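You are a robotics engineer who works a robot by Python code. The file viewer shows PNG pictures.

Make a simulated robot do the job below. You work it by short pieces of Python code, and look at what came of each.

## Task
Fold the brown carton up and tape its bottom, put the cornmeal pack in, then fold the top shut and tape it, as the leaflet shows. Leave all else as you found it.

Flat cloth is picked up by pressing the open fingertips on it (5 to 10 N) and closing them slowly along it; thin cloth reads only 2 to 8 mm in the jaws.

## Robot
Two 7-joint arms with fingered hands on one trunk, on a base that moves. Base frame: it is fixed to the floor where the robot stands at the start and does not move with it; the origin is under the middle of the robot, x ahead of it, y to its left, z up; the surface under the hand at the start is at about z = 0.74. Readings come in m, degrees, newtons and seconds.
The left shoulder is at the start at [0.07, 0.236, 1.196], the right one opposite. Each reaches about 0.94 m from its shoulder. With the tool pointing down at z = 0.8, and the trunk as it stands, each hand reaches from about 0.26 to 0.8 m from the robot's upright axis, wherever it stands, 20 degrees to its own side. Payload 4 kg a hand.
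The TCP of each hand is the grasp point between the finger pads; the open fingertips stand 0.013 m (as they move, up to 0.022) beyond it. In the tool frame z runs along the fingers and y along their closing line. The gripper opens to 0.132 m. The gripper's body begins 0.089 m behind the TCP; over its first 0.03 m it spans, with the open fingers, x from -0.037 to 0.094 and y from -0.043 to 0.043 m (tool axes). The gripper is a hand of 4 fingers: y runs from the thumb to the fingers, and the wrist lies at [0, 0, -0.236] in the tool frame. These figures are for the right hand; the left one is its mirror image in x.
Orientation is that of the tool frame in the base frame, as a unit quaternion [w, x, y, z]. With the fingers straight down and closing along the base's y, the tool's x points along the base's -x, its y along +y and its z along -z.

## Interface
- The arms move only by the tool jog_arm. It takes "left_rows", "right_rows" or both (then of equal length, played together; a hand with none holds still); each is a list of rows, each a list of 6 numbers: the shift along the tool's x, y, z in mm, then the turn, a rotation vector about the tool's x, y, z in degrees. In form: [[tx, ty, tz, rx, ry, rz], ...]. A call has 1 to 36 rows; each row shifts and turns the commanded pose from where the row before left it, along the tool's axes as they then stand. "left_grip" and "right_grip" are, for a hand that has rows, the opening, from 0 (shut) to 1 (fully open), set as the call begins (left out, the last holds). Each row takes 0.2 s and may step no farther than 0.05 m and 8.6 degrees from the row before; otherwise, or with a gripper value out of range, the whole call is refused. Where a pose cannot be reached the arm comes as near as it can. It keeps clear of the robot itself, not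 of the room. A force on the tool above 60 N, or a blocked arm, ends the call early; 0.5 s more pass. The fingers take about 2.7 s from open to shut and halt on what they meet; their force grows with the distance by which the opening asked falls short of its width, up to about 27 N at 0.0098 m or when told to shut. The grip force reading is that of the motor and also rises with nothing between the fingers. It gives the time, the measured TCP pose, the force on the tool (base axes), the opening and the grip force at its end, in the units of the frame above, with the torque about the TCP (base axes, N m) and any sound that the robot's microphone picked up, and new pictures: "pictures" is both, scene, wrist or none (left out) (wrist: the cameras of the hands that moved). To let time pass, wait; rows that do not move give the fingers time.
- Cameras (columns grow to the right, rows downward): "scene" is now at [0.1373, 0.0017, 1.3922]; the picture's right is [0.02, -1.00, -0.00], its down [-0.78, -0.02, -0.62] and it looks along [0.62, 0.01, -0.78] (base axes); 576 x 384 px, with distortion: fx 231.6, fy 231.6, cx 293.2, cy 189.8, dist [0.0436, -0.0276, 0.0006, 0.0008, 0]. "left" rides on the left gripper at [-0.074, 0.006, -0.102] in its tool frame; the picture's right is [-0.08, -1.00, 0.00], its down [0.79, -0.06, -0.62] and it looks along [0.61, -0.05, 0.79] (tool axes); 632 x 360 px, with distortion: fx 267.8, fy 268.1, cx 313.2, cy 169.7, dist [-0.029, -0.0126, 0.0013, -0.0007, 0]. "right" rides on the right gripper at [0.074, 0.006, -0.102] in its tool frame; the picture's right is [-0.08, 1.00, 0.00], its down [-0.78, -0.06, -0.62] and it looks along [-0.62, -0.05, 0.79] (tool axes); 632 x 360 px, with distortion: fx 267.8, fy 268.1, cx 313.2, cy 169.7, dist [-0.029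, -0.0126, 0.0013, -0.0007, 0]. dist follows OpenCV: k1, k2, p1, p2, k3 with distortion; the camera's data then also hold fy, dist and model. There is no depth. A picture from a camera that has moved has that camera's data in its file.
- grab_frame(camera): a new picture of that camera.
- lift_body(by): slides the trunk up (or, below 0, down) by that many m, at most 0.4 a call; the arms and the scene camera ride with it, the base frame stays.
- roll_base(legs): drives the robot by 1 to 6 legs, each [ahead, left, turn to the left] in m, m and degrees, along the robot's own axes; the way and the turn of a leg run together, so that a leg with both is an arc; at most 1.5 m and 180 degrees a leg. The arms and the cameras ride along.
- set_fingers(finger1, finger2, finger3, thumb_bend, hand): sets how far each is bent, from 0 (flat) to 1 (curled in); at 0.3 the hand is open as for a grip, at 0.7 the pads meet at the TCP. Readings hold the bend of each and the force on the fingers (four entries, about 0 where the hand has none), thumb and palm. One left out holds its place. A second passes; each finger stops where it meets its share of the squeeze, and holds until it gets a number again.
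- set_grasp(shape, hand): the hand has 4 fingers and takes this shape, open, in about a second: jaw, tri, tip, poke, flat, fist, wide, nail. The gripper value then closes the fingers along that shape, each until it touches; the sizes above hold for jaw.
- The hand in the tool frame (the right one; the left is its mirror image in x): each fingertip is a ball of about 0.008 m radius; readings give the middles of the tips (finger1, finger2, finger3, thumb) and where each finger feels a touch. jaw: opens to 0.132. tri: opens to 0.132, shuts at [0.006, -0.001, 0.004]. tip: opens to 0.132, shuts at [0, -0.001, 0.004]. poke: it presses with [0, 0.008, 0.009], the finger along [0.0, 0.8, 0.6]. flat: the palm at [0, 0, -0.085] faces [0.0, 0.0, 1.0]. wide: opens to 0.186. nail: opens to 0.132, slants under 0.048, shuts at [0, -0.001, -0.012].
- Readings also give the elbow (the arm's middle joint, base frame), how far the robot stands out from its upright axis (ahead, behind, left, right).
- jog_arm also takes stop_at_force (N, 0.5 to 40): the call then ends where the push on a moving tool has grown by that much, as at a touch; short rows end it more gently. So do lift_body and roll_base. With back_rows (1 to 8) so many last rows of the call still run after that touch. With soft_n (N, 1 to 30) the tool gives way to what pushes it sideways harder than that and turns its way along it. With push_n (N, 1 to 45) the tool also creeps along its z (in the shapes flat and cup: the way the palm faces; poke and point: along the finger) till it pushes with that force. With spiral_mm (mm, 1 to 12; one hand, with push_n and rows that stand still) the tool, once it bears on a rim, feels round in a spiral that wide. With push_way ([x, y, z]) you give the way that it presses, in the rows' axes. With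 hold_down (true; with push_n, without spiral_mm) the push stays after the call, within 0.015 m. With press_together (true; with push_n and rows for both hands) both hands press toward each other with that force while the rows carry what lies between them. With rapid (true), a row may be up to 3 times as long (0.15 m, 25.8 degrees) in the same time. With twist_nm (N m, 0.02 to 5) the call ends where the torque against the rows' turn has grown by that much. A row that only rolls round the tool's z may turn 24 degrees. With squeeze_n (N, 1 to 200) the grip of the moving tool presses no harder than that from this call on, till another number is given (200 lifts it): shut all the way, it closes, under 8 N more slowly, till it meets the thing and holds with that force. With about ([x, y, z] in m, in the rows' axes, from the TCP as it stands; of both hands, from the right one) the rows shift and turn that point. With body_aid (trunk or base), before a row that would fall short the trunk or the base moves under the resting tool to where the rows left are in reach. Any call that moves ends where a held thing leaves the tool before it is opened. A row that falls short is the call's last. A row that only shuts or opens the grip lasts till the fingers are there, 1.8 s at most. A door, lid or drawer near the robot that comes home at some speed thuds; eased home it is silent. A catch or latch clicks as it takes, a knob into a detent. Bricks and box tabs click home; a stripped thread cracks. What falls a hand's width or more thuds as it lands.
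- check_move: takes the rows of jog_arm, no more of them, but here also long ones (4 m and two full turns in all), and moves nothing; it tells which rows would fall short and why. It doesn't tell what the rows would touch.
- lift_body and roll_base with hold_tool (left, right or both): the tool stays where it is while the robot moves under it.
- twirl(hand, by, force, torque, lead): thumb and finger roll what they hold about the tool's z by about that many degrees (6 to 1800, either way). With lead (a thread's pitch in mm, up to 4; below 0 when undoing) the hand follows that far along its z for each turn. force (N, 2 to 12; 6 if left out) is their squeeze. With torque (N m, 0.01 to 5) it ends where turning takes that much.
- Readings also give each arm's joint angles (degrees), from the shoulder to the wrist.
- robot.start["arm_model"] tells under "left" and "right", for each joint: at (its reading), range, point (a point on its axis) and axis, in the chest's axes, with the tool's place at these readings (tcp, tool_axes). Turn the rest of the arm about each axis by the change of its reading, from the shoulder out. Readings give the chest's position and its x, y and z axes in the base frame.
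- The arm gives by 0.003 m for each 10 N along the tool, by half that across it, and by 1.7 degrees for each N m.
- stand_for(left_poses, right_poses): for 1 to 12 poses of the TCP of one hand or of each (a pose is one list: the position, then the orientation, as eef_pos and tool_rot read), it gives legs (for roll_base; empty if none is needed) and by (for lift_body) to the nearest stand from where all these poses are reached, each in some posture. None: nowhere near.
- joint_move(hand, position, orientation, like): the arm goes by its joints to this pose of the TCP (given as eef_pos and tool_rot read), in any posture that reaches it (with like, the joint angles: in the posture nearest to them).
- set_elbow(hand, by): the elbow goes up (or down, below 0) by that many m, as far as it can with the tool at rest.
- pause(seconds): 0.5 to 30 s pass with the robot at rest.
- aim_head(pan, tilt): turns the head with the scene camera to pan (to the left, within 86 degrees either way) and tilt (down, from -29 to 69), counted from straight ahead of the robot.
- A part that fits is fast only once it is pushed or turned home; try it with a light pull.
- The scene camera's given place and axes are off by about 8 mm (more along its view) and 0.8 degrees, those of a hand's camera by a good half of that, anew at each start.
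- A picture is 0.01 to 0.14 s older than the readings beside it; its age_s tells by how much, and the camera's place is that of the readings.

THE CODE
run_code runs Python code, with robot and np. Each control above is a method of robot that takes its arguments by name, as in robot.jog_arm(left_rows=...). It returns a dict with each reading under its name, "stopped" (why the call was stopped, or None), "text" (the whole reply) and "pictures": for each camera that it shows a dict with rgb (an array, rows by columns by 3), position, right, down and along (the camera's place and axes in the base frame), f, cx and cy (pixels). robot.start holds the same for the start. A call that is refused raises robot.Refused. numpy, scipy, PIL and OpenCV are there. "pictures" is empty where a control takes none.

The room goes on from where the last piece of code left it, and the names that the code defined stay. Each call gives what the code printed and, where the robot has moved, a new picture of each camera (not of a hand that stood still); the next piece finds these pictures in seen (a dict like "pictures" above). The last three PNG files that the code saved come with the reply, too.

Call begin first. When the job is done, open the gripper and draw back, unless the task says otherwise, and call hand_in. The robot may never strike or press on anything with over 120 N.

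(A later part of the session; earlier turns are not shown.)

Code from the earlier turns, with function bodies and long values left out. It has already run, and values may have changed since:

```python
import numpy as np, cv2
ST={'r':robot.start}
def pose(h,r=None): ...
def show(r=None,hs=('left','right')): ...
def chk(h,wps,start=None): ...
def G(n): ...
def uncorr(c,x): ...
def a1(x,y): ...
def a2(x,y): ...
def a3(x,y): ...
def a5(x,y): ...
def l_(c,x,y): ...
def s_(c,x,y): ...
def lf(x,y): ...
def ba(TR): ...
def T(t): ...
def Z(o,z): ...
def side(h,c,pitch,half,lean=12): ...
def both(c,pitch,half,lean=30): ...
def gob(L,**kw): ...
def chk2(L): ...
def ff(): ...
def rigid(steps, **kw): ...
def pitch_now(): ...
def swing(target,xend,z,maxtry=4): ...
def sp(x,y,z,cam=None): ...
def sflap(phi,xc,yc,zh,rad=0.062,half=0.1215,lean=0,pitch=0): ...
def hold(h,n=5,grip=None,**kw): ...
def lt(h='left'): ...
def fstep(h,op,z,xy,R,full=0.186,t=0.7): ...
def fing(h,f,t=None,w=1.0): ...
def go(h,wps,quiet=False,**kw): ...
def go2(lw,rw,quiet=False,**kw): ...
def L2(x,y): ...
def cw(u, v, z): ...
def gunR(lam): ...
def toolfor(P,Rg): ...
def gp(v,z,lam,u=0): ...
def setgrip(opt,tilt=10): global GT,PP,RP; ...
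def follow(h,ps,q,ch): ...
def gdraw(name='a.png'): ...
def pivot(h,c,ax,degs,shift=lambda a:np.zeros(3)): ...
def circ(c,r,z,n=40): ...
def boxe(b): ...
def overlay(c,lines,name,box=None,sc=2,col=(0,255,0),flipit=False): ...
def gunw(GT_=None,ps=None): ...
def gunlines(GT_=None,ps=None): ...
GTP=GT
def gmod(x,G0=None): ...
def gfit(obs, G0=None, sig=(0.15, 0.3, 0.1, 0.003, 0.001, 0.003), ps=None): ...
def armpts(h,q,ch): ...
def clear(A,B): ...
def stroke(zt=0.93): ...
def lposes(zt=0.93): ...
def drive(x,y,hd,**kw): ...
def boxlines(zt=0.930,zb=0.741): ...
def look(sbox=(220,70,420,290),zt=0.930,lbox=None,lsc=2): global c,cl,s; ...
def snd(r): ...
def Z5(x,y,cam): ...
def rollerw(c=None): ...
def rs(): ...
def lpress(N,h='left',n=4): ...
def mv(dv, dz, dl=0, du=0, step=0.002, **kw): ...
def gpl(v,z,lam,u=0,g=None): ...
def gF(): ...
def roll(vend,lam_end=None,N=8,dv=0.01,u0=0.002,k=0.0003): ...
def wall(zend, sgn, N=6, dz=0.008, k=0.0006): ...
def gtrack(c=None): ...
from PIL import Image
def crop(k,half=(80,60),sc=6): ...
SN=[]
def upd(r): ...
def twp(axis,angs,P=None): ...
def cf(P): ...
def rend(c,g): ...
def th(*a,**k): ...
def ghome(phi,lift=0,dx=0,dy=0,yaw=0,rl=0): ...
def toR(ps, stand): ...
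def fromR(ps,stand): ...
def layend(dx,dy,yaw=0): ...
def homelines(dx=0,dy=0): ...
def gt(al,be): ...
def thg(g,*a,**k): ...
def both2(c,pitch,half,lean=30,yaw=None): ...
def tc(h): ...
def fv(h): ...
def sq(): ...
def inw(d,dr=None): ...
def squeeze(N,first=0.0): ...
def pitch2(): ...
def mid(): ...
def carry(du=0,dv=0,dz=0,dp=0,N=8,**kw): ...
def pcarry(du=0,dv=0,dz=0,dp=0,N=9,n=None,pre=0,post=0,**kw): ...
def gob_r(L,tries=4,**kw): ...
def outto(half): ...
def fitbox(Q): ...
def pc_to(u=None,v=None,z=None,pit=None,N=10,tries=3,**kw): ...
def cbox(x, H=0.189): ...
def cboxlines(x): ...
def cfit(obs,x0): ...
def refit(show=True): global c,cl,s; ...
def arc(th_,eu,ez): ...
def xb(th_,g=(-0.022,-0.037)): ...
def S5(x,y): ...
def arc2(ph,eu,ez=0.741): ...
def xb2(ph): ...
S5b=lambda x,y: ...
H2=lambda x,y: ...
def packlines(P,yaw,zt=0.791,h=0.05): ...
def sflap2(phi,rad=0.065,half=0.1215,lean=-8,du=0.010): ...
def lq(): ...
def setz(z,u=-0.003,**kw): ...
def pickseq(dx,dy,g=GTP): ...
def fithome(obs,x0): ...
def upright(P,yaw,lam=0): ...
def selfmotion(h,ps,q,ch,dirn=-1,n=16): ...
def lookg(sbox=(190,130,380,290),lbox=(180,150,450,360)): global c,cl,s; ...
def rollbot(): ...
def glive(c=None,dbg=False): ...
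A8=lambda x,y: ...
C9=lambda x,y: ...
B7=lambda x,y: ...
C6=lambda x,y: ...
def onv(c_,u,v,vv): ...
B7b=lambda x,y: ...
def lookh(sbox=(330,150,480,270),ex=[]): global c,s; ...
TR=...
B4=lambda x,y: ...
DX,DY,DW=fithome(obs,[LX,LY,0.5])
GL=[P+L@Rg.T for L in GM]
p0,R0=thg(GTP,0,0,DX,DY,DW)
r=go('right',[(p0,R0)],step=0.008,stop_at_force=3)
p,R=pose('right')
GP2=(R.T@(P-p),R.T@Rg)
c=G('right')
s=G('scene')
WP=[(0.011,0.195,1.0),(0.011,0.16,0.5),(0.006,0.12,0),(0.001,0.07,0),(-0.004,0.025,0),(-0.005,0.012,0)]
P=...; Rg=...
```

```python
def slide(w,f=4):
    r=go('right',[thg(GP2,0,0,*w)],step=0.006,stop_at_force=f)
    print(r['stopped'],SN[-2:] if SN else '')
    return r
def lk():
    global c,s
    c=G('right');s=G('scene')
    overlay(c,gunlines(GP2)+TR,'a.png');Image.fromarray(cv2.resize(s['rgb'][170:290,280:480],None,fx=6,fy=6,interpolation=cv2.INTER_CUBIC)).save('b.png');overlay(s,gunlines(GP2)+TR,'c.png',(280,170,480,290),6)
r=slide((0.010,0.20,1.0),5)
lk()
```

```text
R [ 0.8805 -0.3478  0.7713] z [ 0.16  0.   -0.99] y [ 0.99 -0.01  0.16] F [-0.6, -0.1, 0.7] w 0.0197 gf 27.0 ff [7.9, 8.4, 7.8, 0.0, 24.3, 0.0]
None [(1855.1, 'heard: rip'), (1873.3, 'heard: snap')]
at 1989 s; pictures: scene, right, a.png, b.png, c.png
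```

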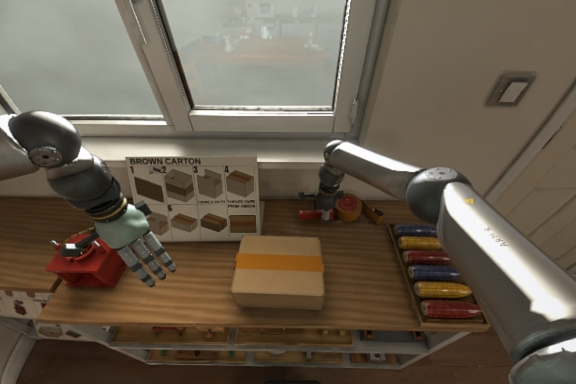

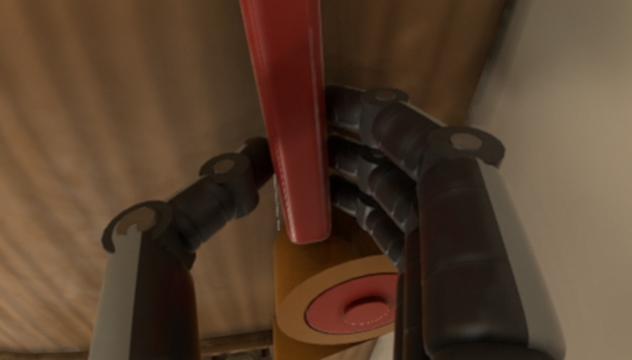

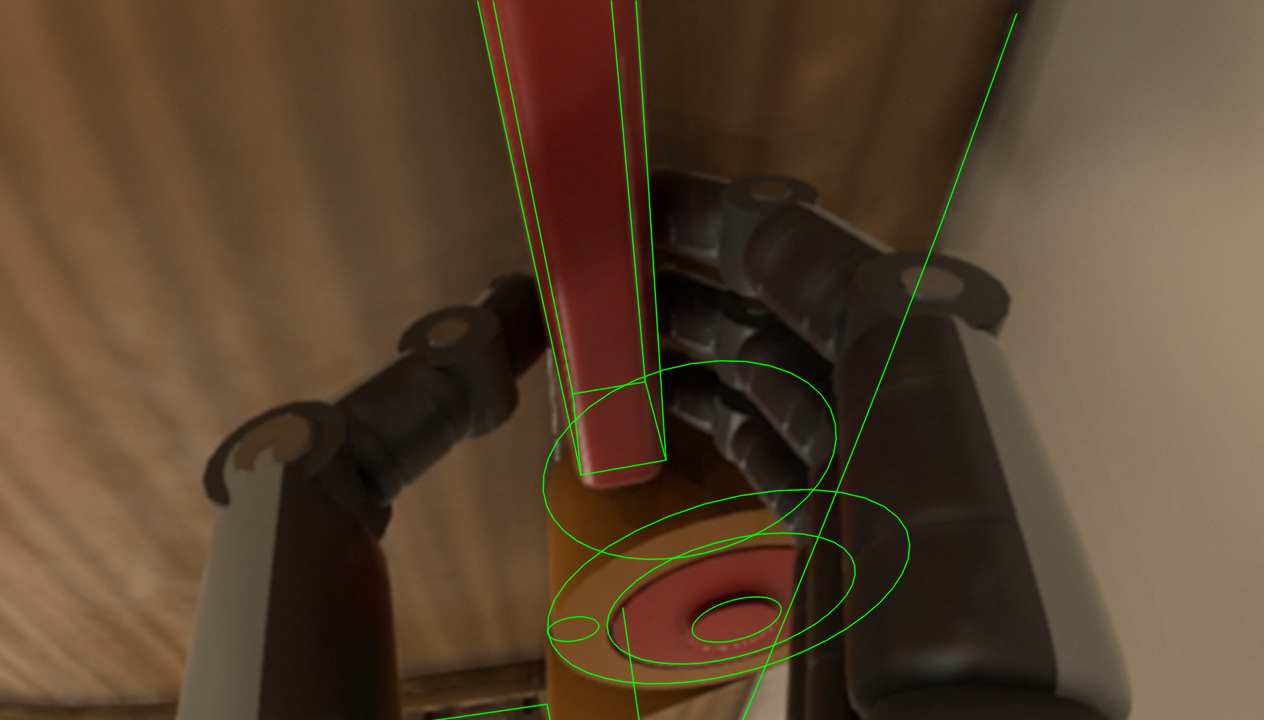

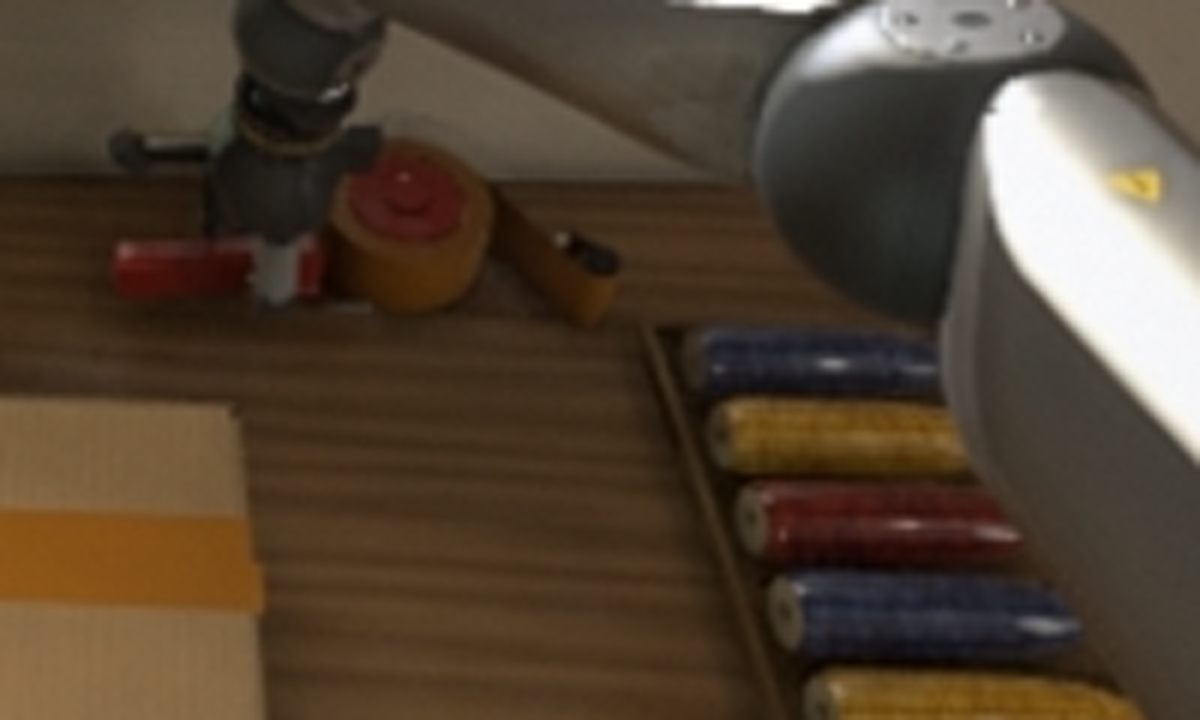

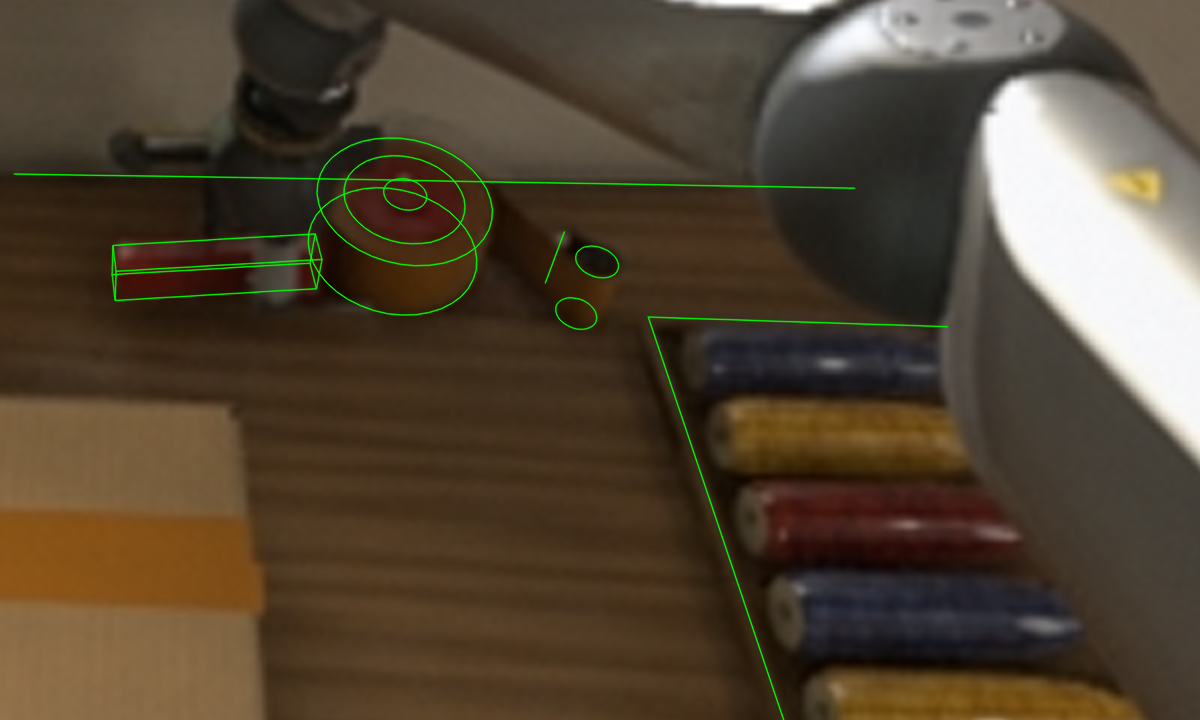

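```python
r=slide((0.009,0.16,0.5),3)
if not r['stopped']: r=slide((0.006,0.135,0.2),3)
lk()
```

```text
R [ 0.8793 -0.3889  0.7709] z [ 0.16  0.01 -0.99] y [ 0.99 -0.02  0.16] F [-0.6, 0.0, 0.0] w 0.0197 gf 27.1 ff [7.7, 8.3, 8.1, 0.0, 24.1, 0.0]
None [(1855.1, 'heard: rip'), (1873.3, 'heard: snap')]
R [ 0.8797 -0.4161  0.7711] z [ 0.16 -0.   -0.99] y [ 0.99 -0.03  0.16] F [0.5, -0.3, 0.0] w 0.0193 gf 27.0 ff [8.4, 8.1, 7.7, 0.0, 24.2, 0.0]
None [(1855.1, 'heard: rip'), (1873.3, 'heard: snap')]
at 1993 s; pictures: scene, right, a.png, b.png, c.png
```

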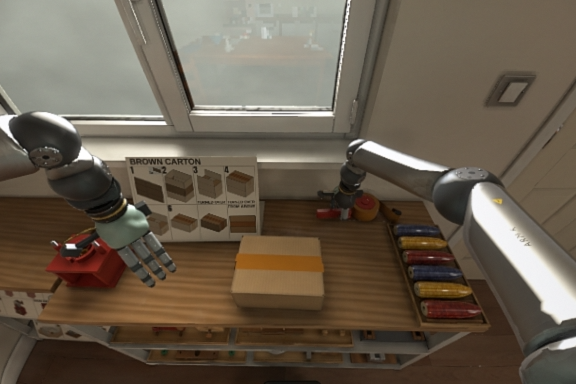

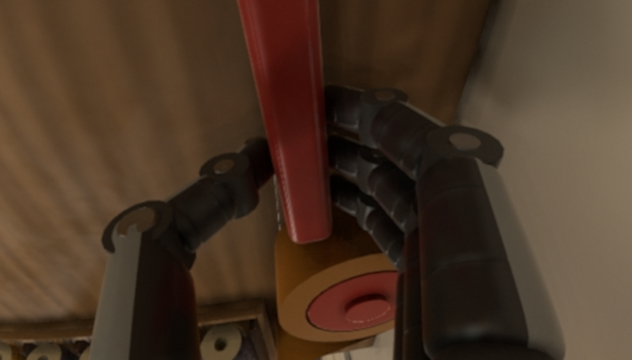

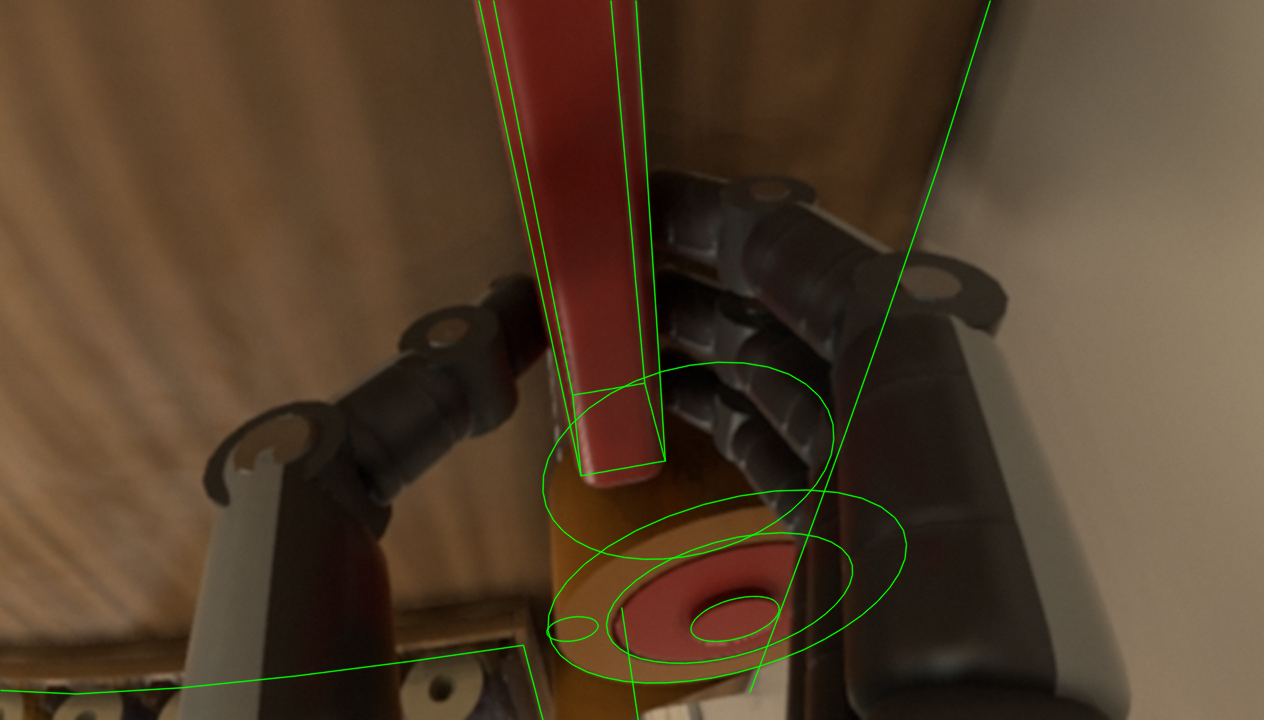

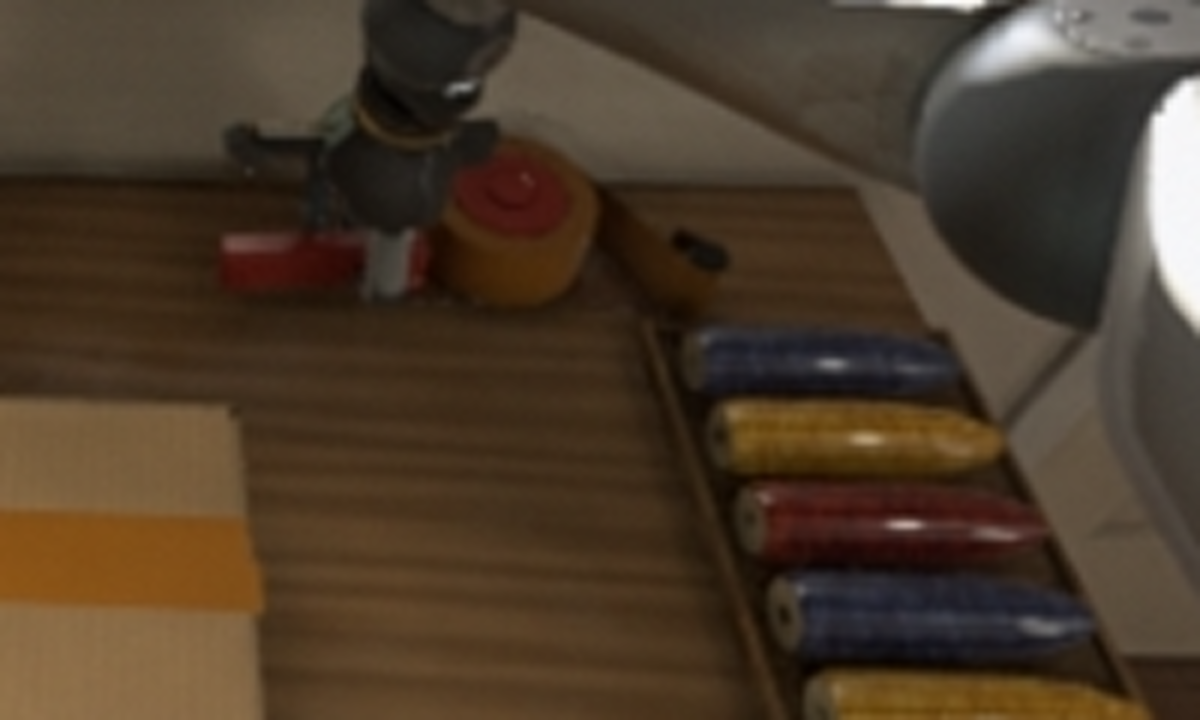

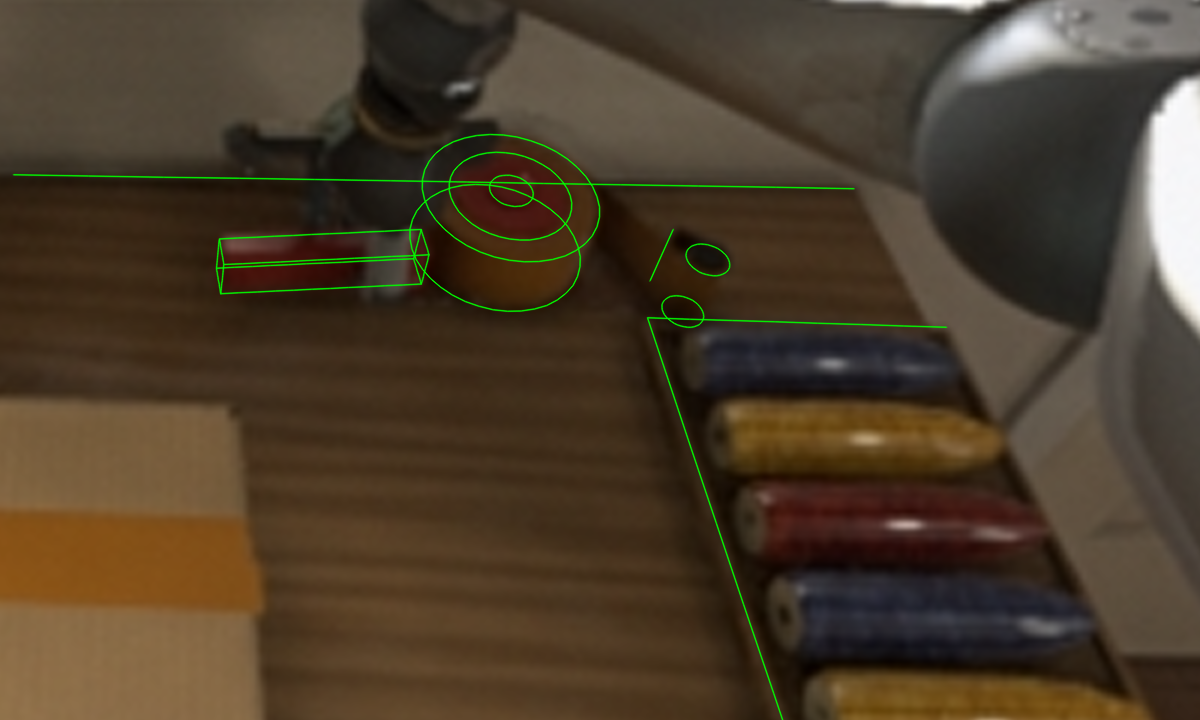

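```python
def goff():
    P,Rg=gunw(GP2);P0,Rg0=ghome(0,0,0,0,0);Q=Rg@Rg0.T
    print('roller',P.round(4),'off',(P-P0).round(4),'yaw',np.degrees(np.arctan2(Q[1,0],Q[0,0])).round(2),'roll ctr',(P+Rg@np.array([0.1045,0.0605,0])).round(4))
goff()
r=slide((0.001,0.10,0),3);goff()
if not r['stopped']: r=slide((-0.002,0.07,0),3);goff()
lk()
```

```text
roller [ 0.8382 -0.6169  0.7713] off [0.0065 0.1339 0.0008] yaw 0.23 roll ctr [ 0.9017 -0.5142  0.7708]
R [ 0.8769 -0.4499  0.7722] z [ 0.16 -0.01 -0.99] y [ 0.99 -0.04  0.16] F [0.8, 0.9, 0.0] w 0.0192 gf 26.3 ff [8.1, 8.6, 8.5, 0.0, 25.1, 0.1]
None [(1855.1, 'heard: rip'), (1873.3, 'heard: snap')]
roller [ 0.834  -0.6504  0.7726] off [0.0023 0.1004 0.0021] yaw -0.18 roll ctr [ 0.8982 -0.5482  0.772 ]
R [ 0.8709 -0.4784  0.771 ] z [ 0.16  0.   -0.99] y [ 0.99 -0.04  0.16] F [-0.4, 0.4, 0.3] w 0.0192 gf 26.7 ff [8.2, 8.6, 8.6, 0.0, 24.9, 0.0]
None [(1855.1, 'heard: rip'), (1873.3, 'heard: snap')]
roller [ 0.8284 -0.679   0.7701] off [-0.0033  0.0718 -0.0004] yaw -0.07 roll ctr [ 0.8924 -0.5766  0.7701]
at 1996 s; pictures: scene, right, a.png, b.png, c.png
```

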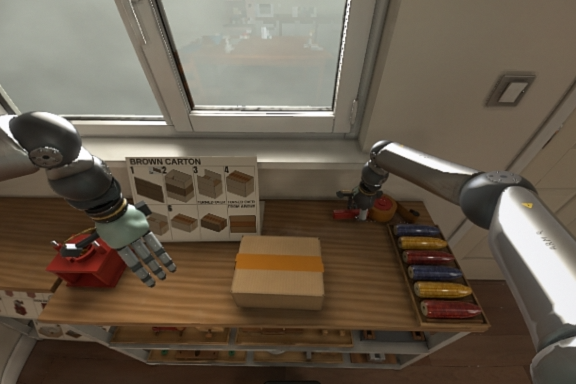

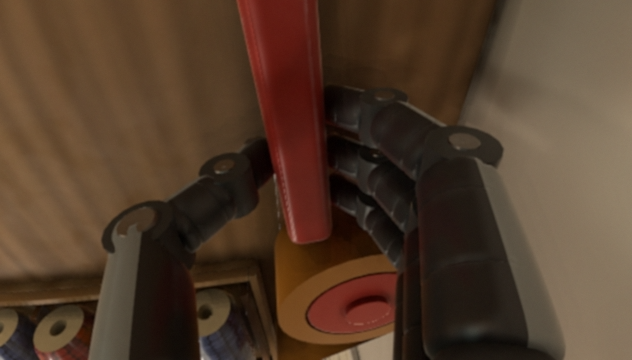

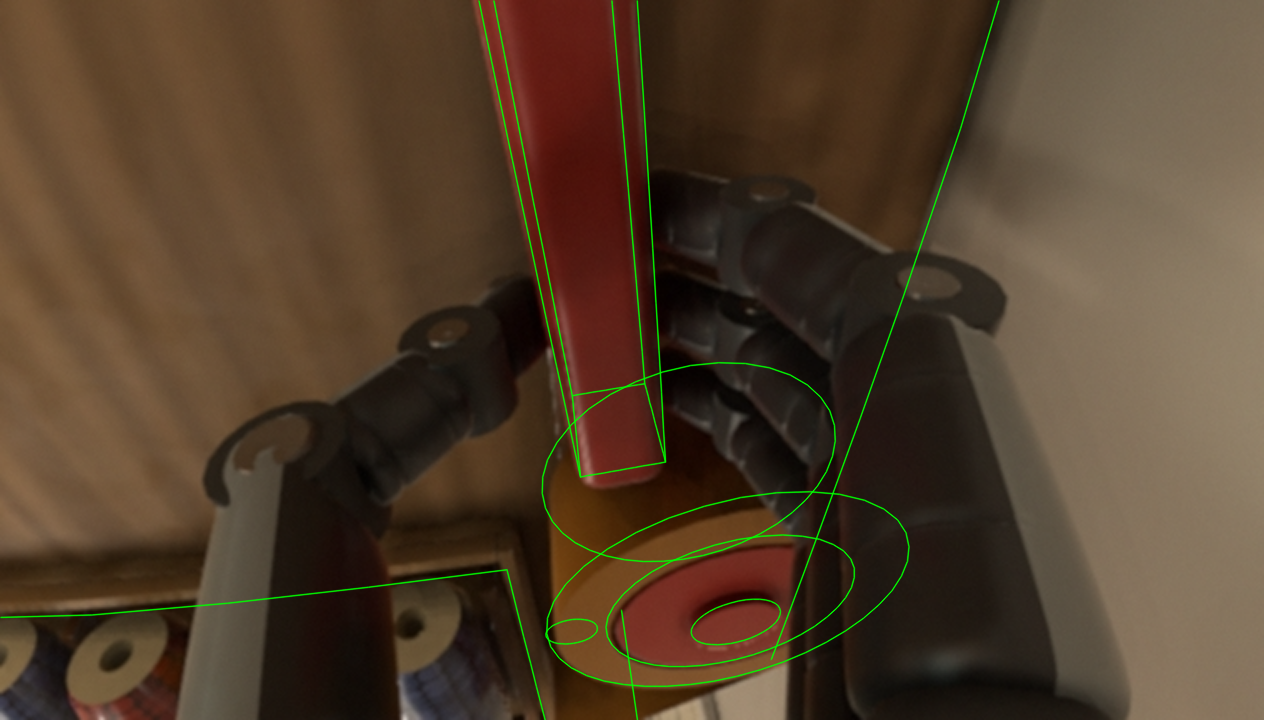

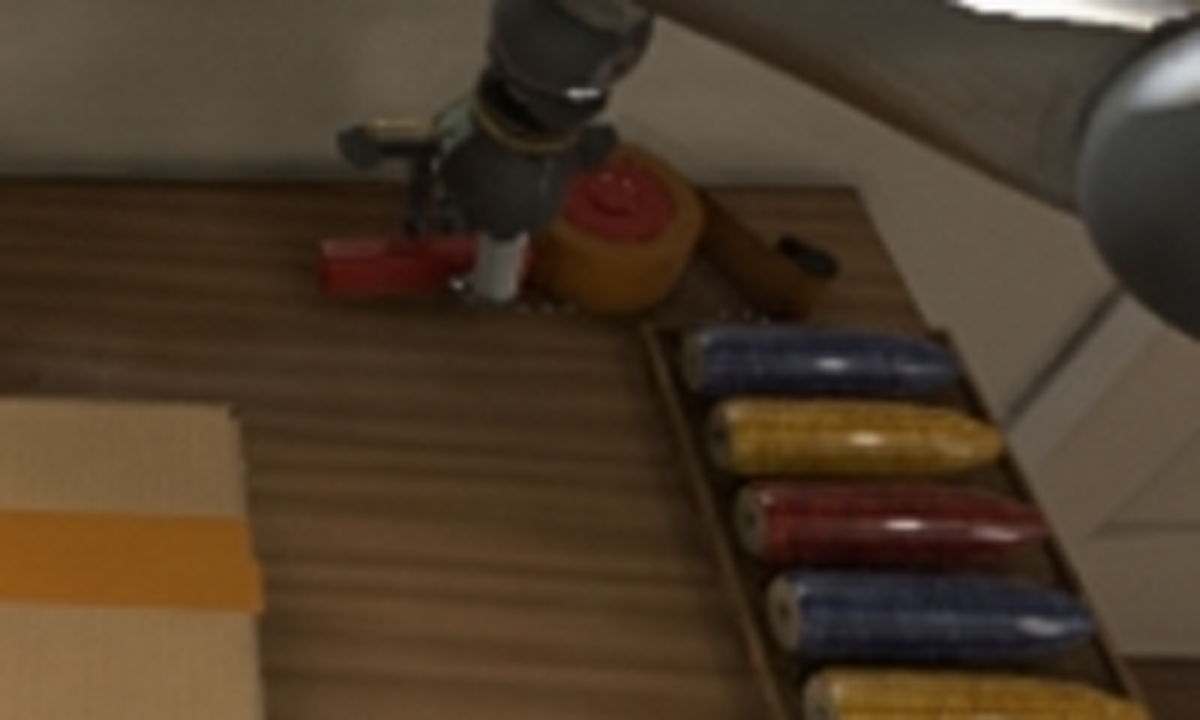

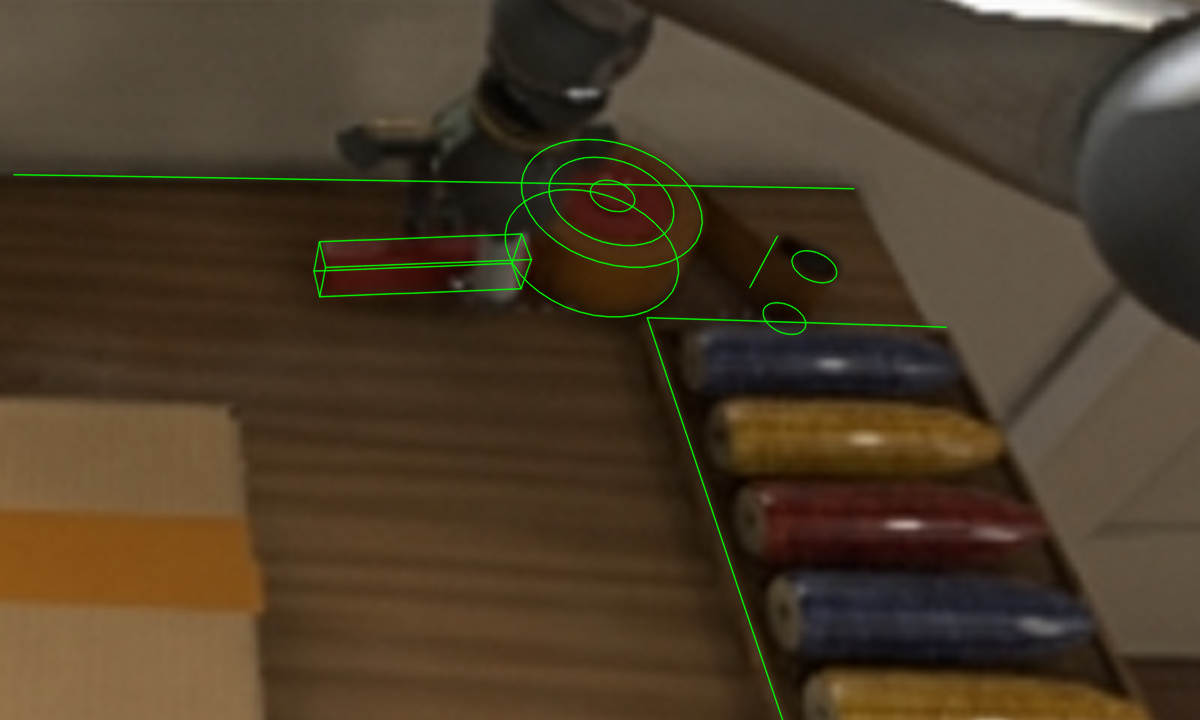

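```python
r=slide((-0.005,0.04,0),3);goff()
if not r['stopped']: r=slide((-0.007,0.012,0),3);goff()
lk()
```

```text
R [ 0.8682 -0.5125  0.7703] z [ 0.17 -0.   -0.99] y [ 0.99 -0.04  0.17] F [0.2, -0.3, -0.2] w 0.0192 gf 27.3 ff [8.1, 8.3, 8.6, 0.0, 25.1, 0.0]
None [(1855.1, 'heard: rip'), (1873.3, 'heard: snap')]
roller [ 0.8257 -0.7131  0.7694] off [-0.006   0.0377 -0.0011] yaw -0.08 roll ctr [ 0.8897 -0.6107  0.7697]
R [ 0.8684 -0.5383  0.77  ] z [ 0.16 -0.   -0.99] y [ 0.99 -0.04  0.16] F [-0.5, -0.3, -0.3] w 0.0192 gf 26.6 ff [8.1, 8.3, 8.5, 0.0, 25.5, 0.0]
None [(1855.1, 'heard: rip'), (1873.3, 'heard: snap')]
roller [ 0.8259 -0.7389  0.7693] off [-0.0058  0.0119 -0.0012] yaw -0.07 roll ctr [ 0.8899 -0.6365  0.7692]
at 1999 s; pictures: scene, right, a.png, b.png, c.png
```

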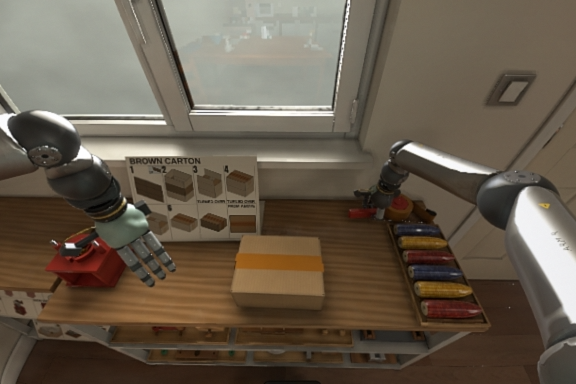

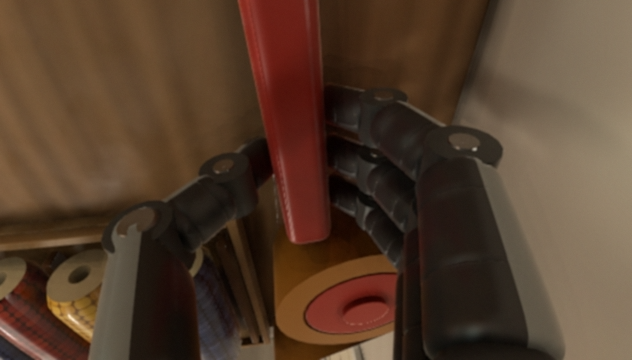

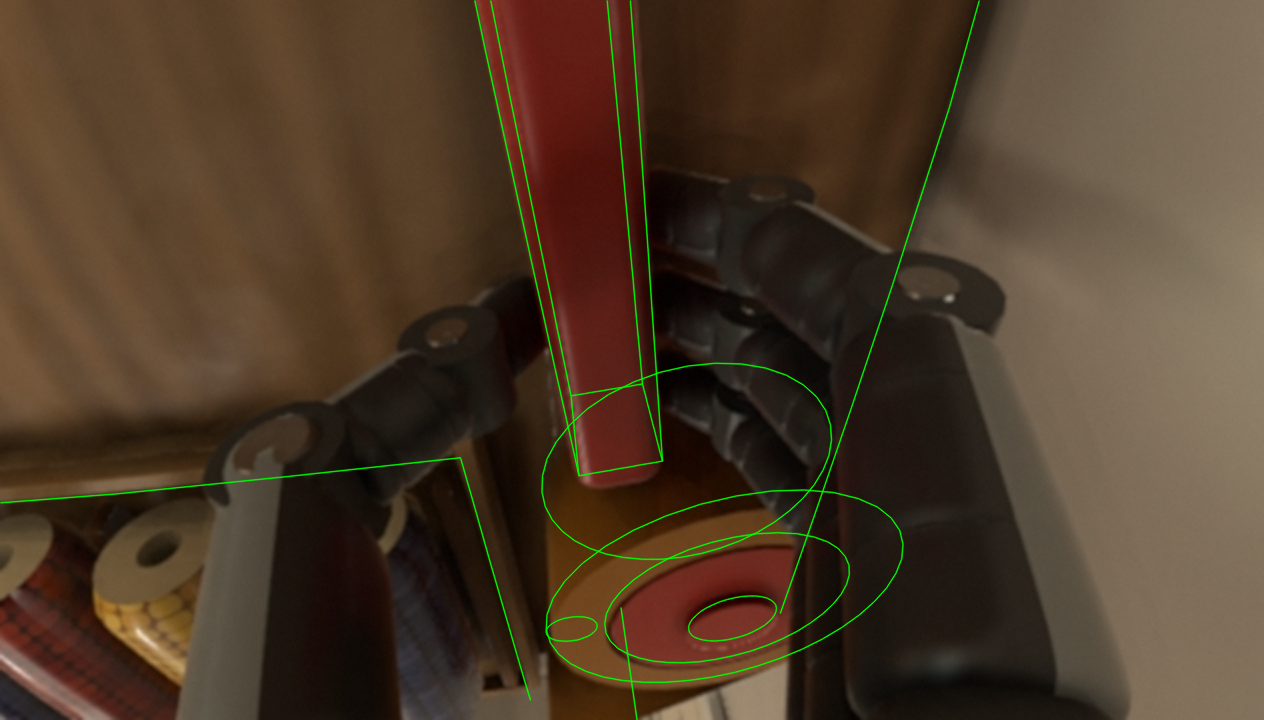

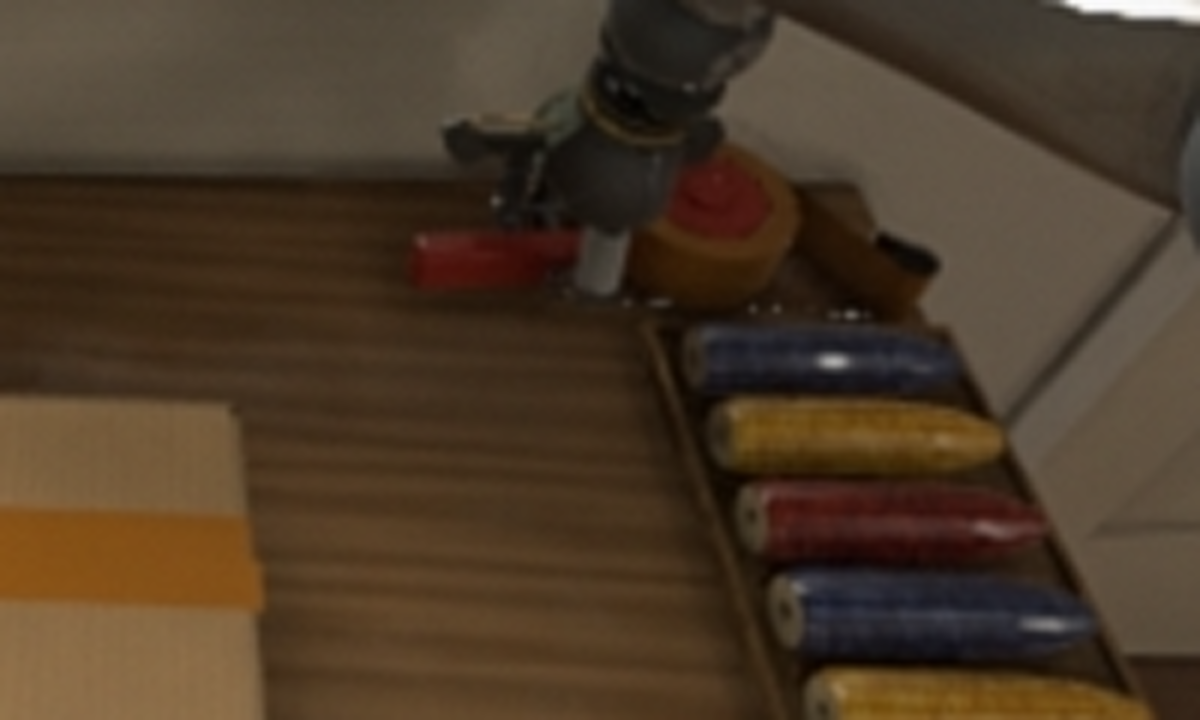

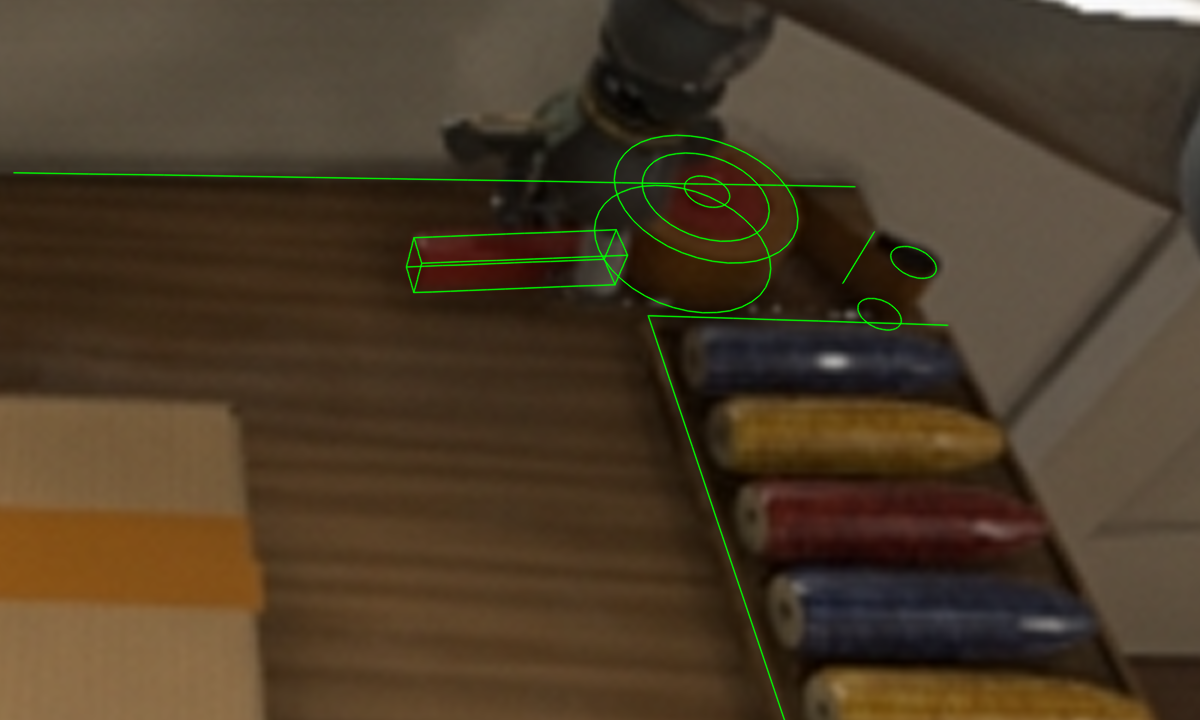

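```python
for g_ in (0.17,0.22,0.32,0.42):
    r=hold('right',4,grip=g_);show(r,('right',))
p,R=pose('right')
r=go('right',[(p-0.06*R[:,2],R)],step=0.008,stop_at_force=3)
if not r['stopped']:
    r=go('right',[(p-0.10*R[:,2]+[-0.01,0,0],R),(p+[-0.06,-0.06,0.17],R)],step=0.015,stop_at_force=4)
c=G('right');s=G('scene')
overlay(c,homelines(0,0)+TR,'a.png');overlay(s,homelines(0,0)+TR,'c.png',(280,170,480,290),6)
s0=robot.start['pictures']['scene']
overlay(s0,homelines(0,0)+TR,'b.png',None,2)
print(SN[-3:])
```

```text
R [ 0.8683 -0.538   0.7697] z [ 0.16 -0.   -0.99] y [ 0.99 -0.04  0.16] F [-0.7, -1.3, 2.1] w 0.0224 gf 0.0 ff [0.6, 0.5, 0.7, 0.0, 1.5, 0.0]
R [ 0.868  -0.5374  0.7708] z [ 0.16 -0.   -0.99] y [ 0.99 -0.04  0.16] F [-0.3, -0.8, 0.8] w 0.0296 gf 0.1 ff [0.0, 0.1, 0.0, 0.0, 0.1, 0.1]
R [ 0.868  -0.5375  0.7708] z [ 0.16 -0.   -0.99] y [ 0.99 -0.04  0.16] F [-0.8, 1.2, 0.3] w 0.042 gf 0.2 ff [0.0, 0.0, 0.0, 0.0, 0.0, 0.1]
R [ 0.868  -0.5375  0.7708] z [ 0.16 -0.   -0.99] y [ 0.99 -0.04  0.16] F [0.9, 0.2, 0.2] w 0.0542 gf 0.1 ff [0.0, 0.0, 0.0, 0.0, 0.0, 0.1]
R [ 0.857  -0.5373  0.8295] z [ 0.16 -0.   -0.99] y [ 0.99 -0.04  0.16] F [0.4, 0.1, 0.5] w 0.0543 gf 0.1 ff [0.0, 0.1, 0.1, 0.1, 0.0, 0.1]
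R [ 0.8091 -0.5977  0.941 ] z [ 0.16 -0.   -0.99] y [ 0.99 -0.04  0.16] F [0.2, 0.3, -0.6] w 0.0543 gf 0.1 ff [0.0, 0.1, 0.1, 0.1, 0.0, 0.0]
[(1812.6, 'heard: snap, rip'), (1855.1, 'heard: rip'), (1873.3, 'heard: snap')]
at 2014 s; pictures: scene, right, a.png, c.png, b.png
```

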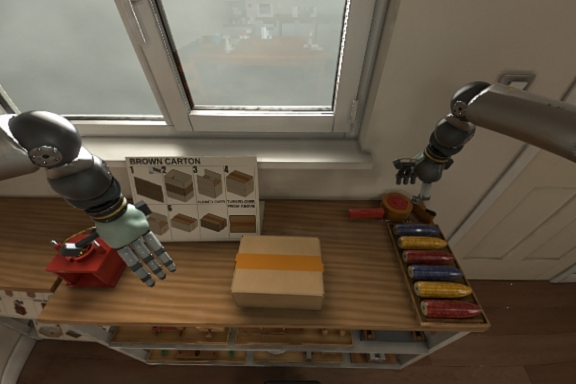

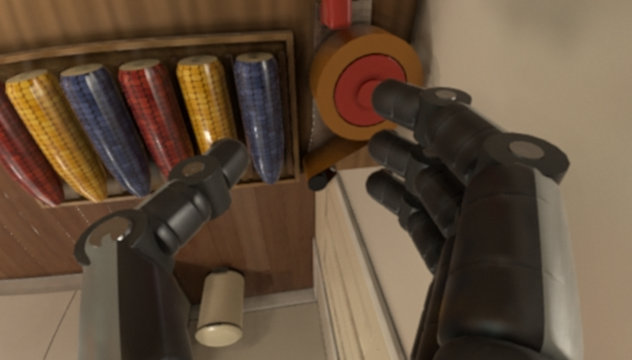

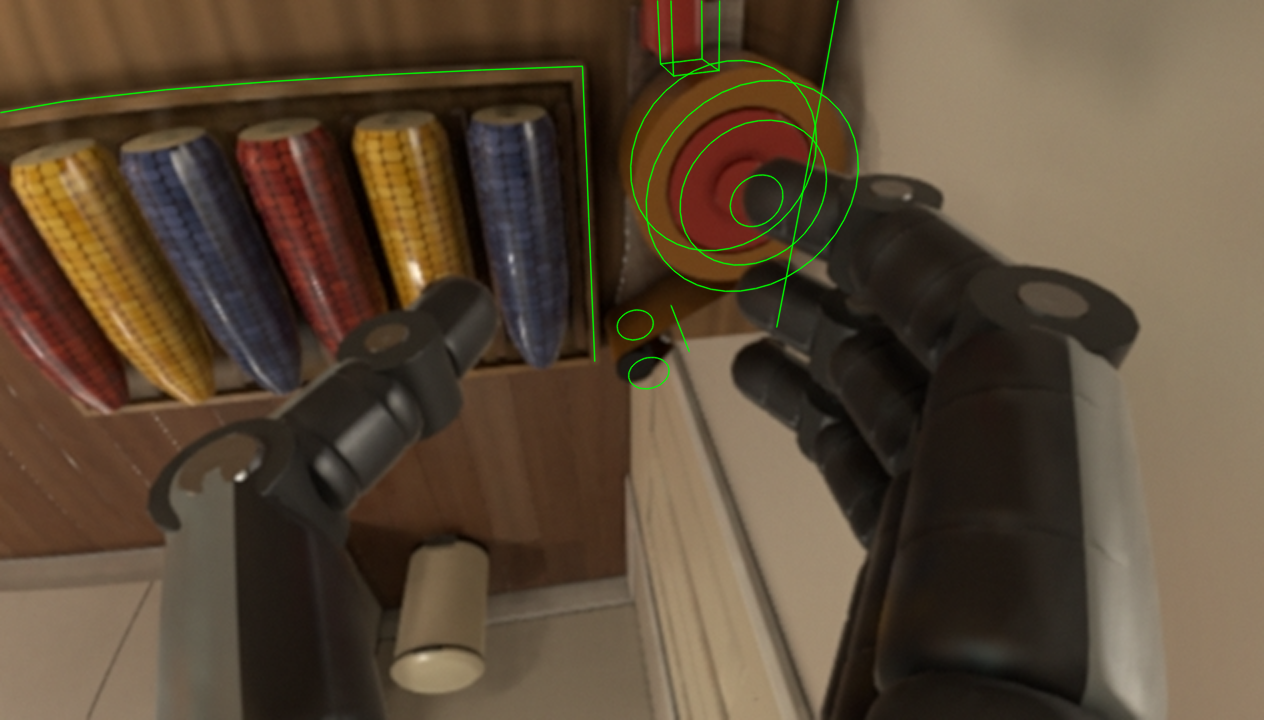

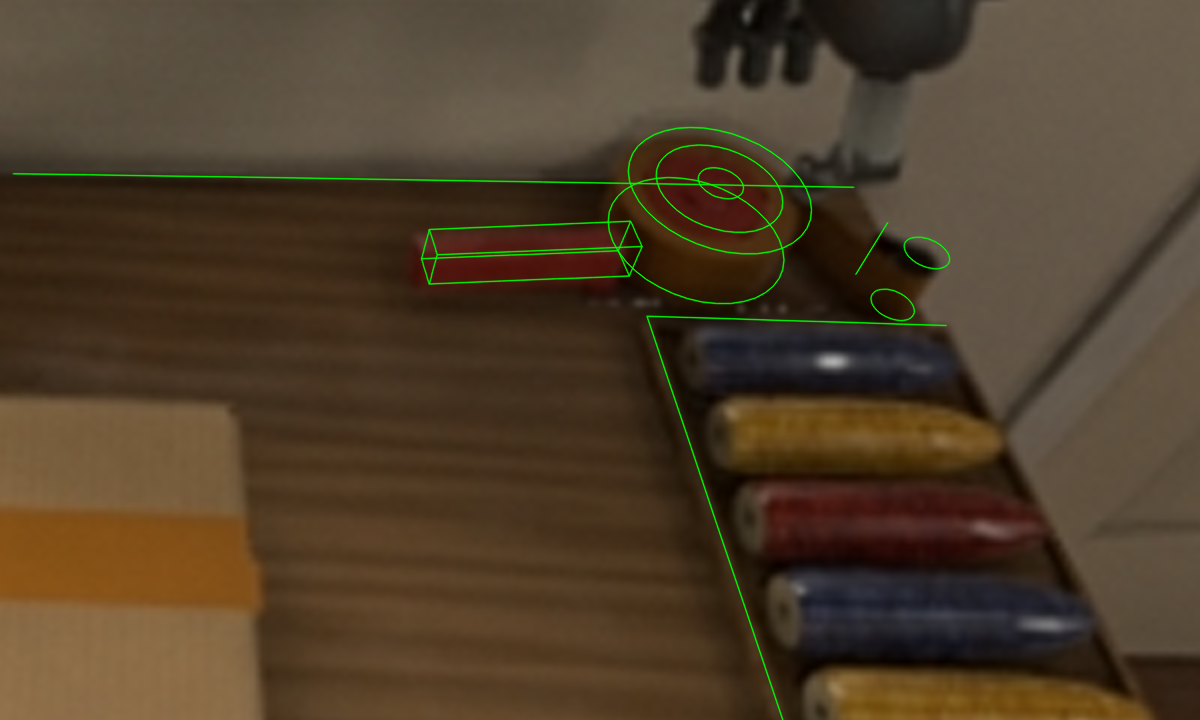

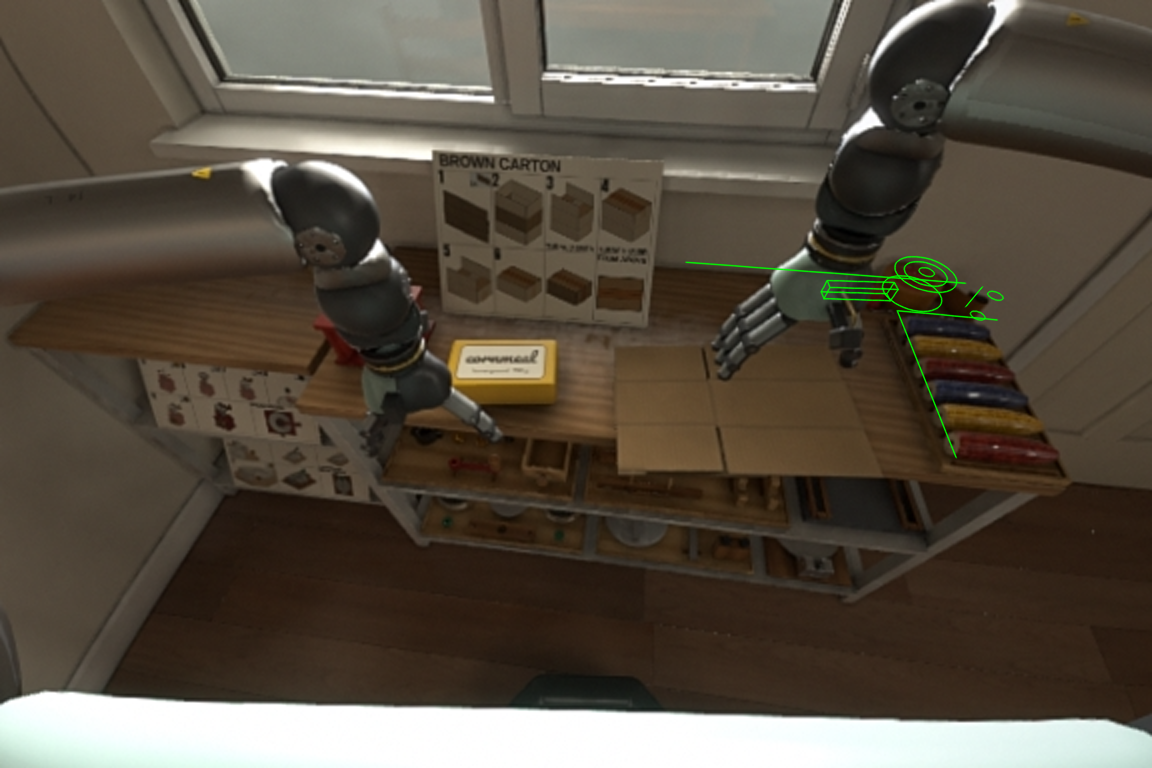

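```python
p,R=pose('right')
wr=[(np.array([0.70,-0.56,1.0]),R),(np.array([0.62,-0.54,1.02]),R)]
chk('right',wr)
r=go('right',wr,step=0.02,stop_at_force=5,grip=0.8)
pl,Rl=pose('left');print(pl,Rl)
wl=[(pl+[-0.05,0.0,0.05],Rl)]
chk('left',wl)
overlay(s0,homelines(0,0)+TR,'b.png',(400,110,560,250),7)
Image.fromarray(cv2.resize(s0['rgb'][110:250,400:560],None,fx=7,fy=7,interpolation=cv2.INTER_CUBIC)).save('a.png')
```

```text
every row is in reach
right fingertips at the last pose, as now bent (base frame): [[0.656, -0.519, 1.021], [0.655, -0.542, 1.021], [0.655, -0.565, 1.021], [0.584, -0.54, 1.011]]
R [ 0.6184 -0.5438  1.0188] z [ 0.16 -0.   -0.99] y [ 0.99 -0.04  0.16] F [0.5, 0.3, -0.4] w 0.1046 gf 0.0 ff [0.1, 0.0, 0.0, 0.0, 0.1, 0.0]
[0.6383 0.1226 0.9753] [[ 0.6421 -0.7666 -0.0025]
 [-0.7666 -0.642  -0.0054]
 [ 0.0025  0.0054 -1.    ]]
every row is in reach
left fingertips at the last pose, as now bent (base frame): [[0.518, 0.093, 1.019], [0.533, 0.075, 1.019], [0.548, 0.058, 1.019], [0.648, 0.172, 1.019]]
at 2023 s; pictures: scene, right, b.png, a.png
```

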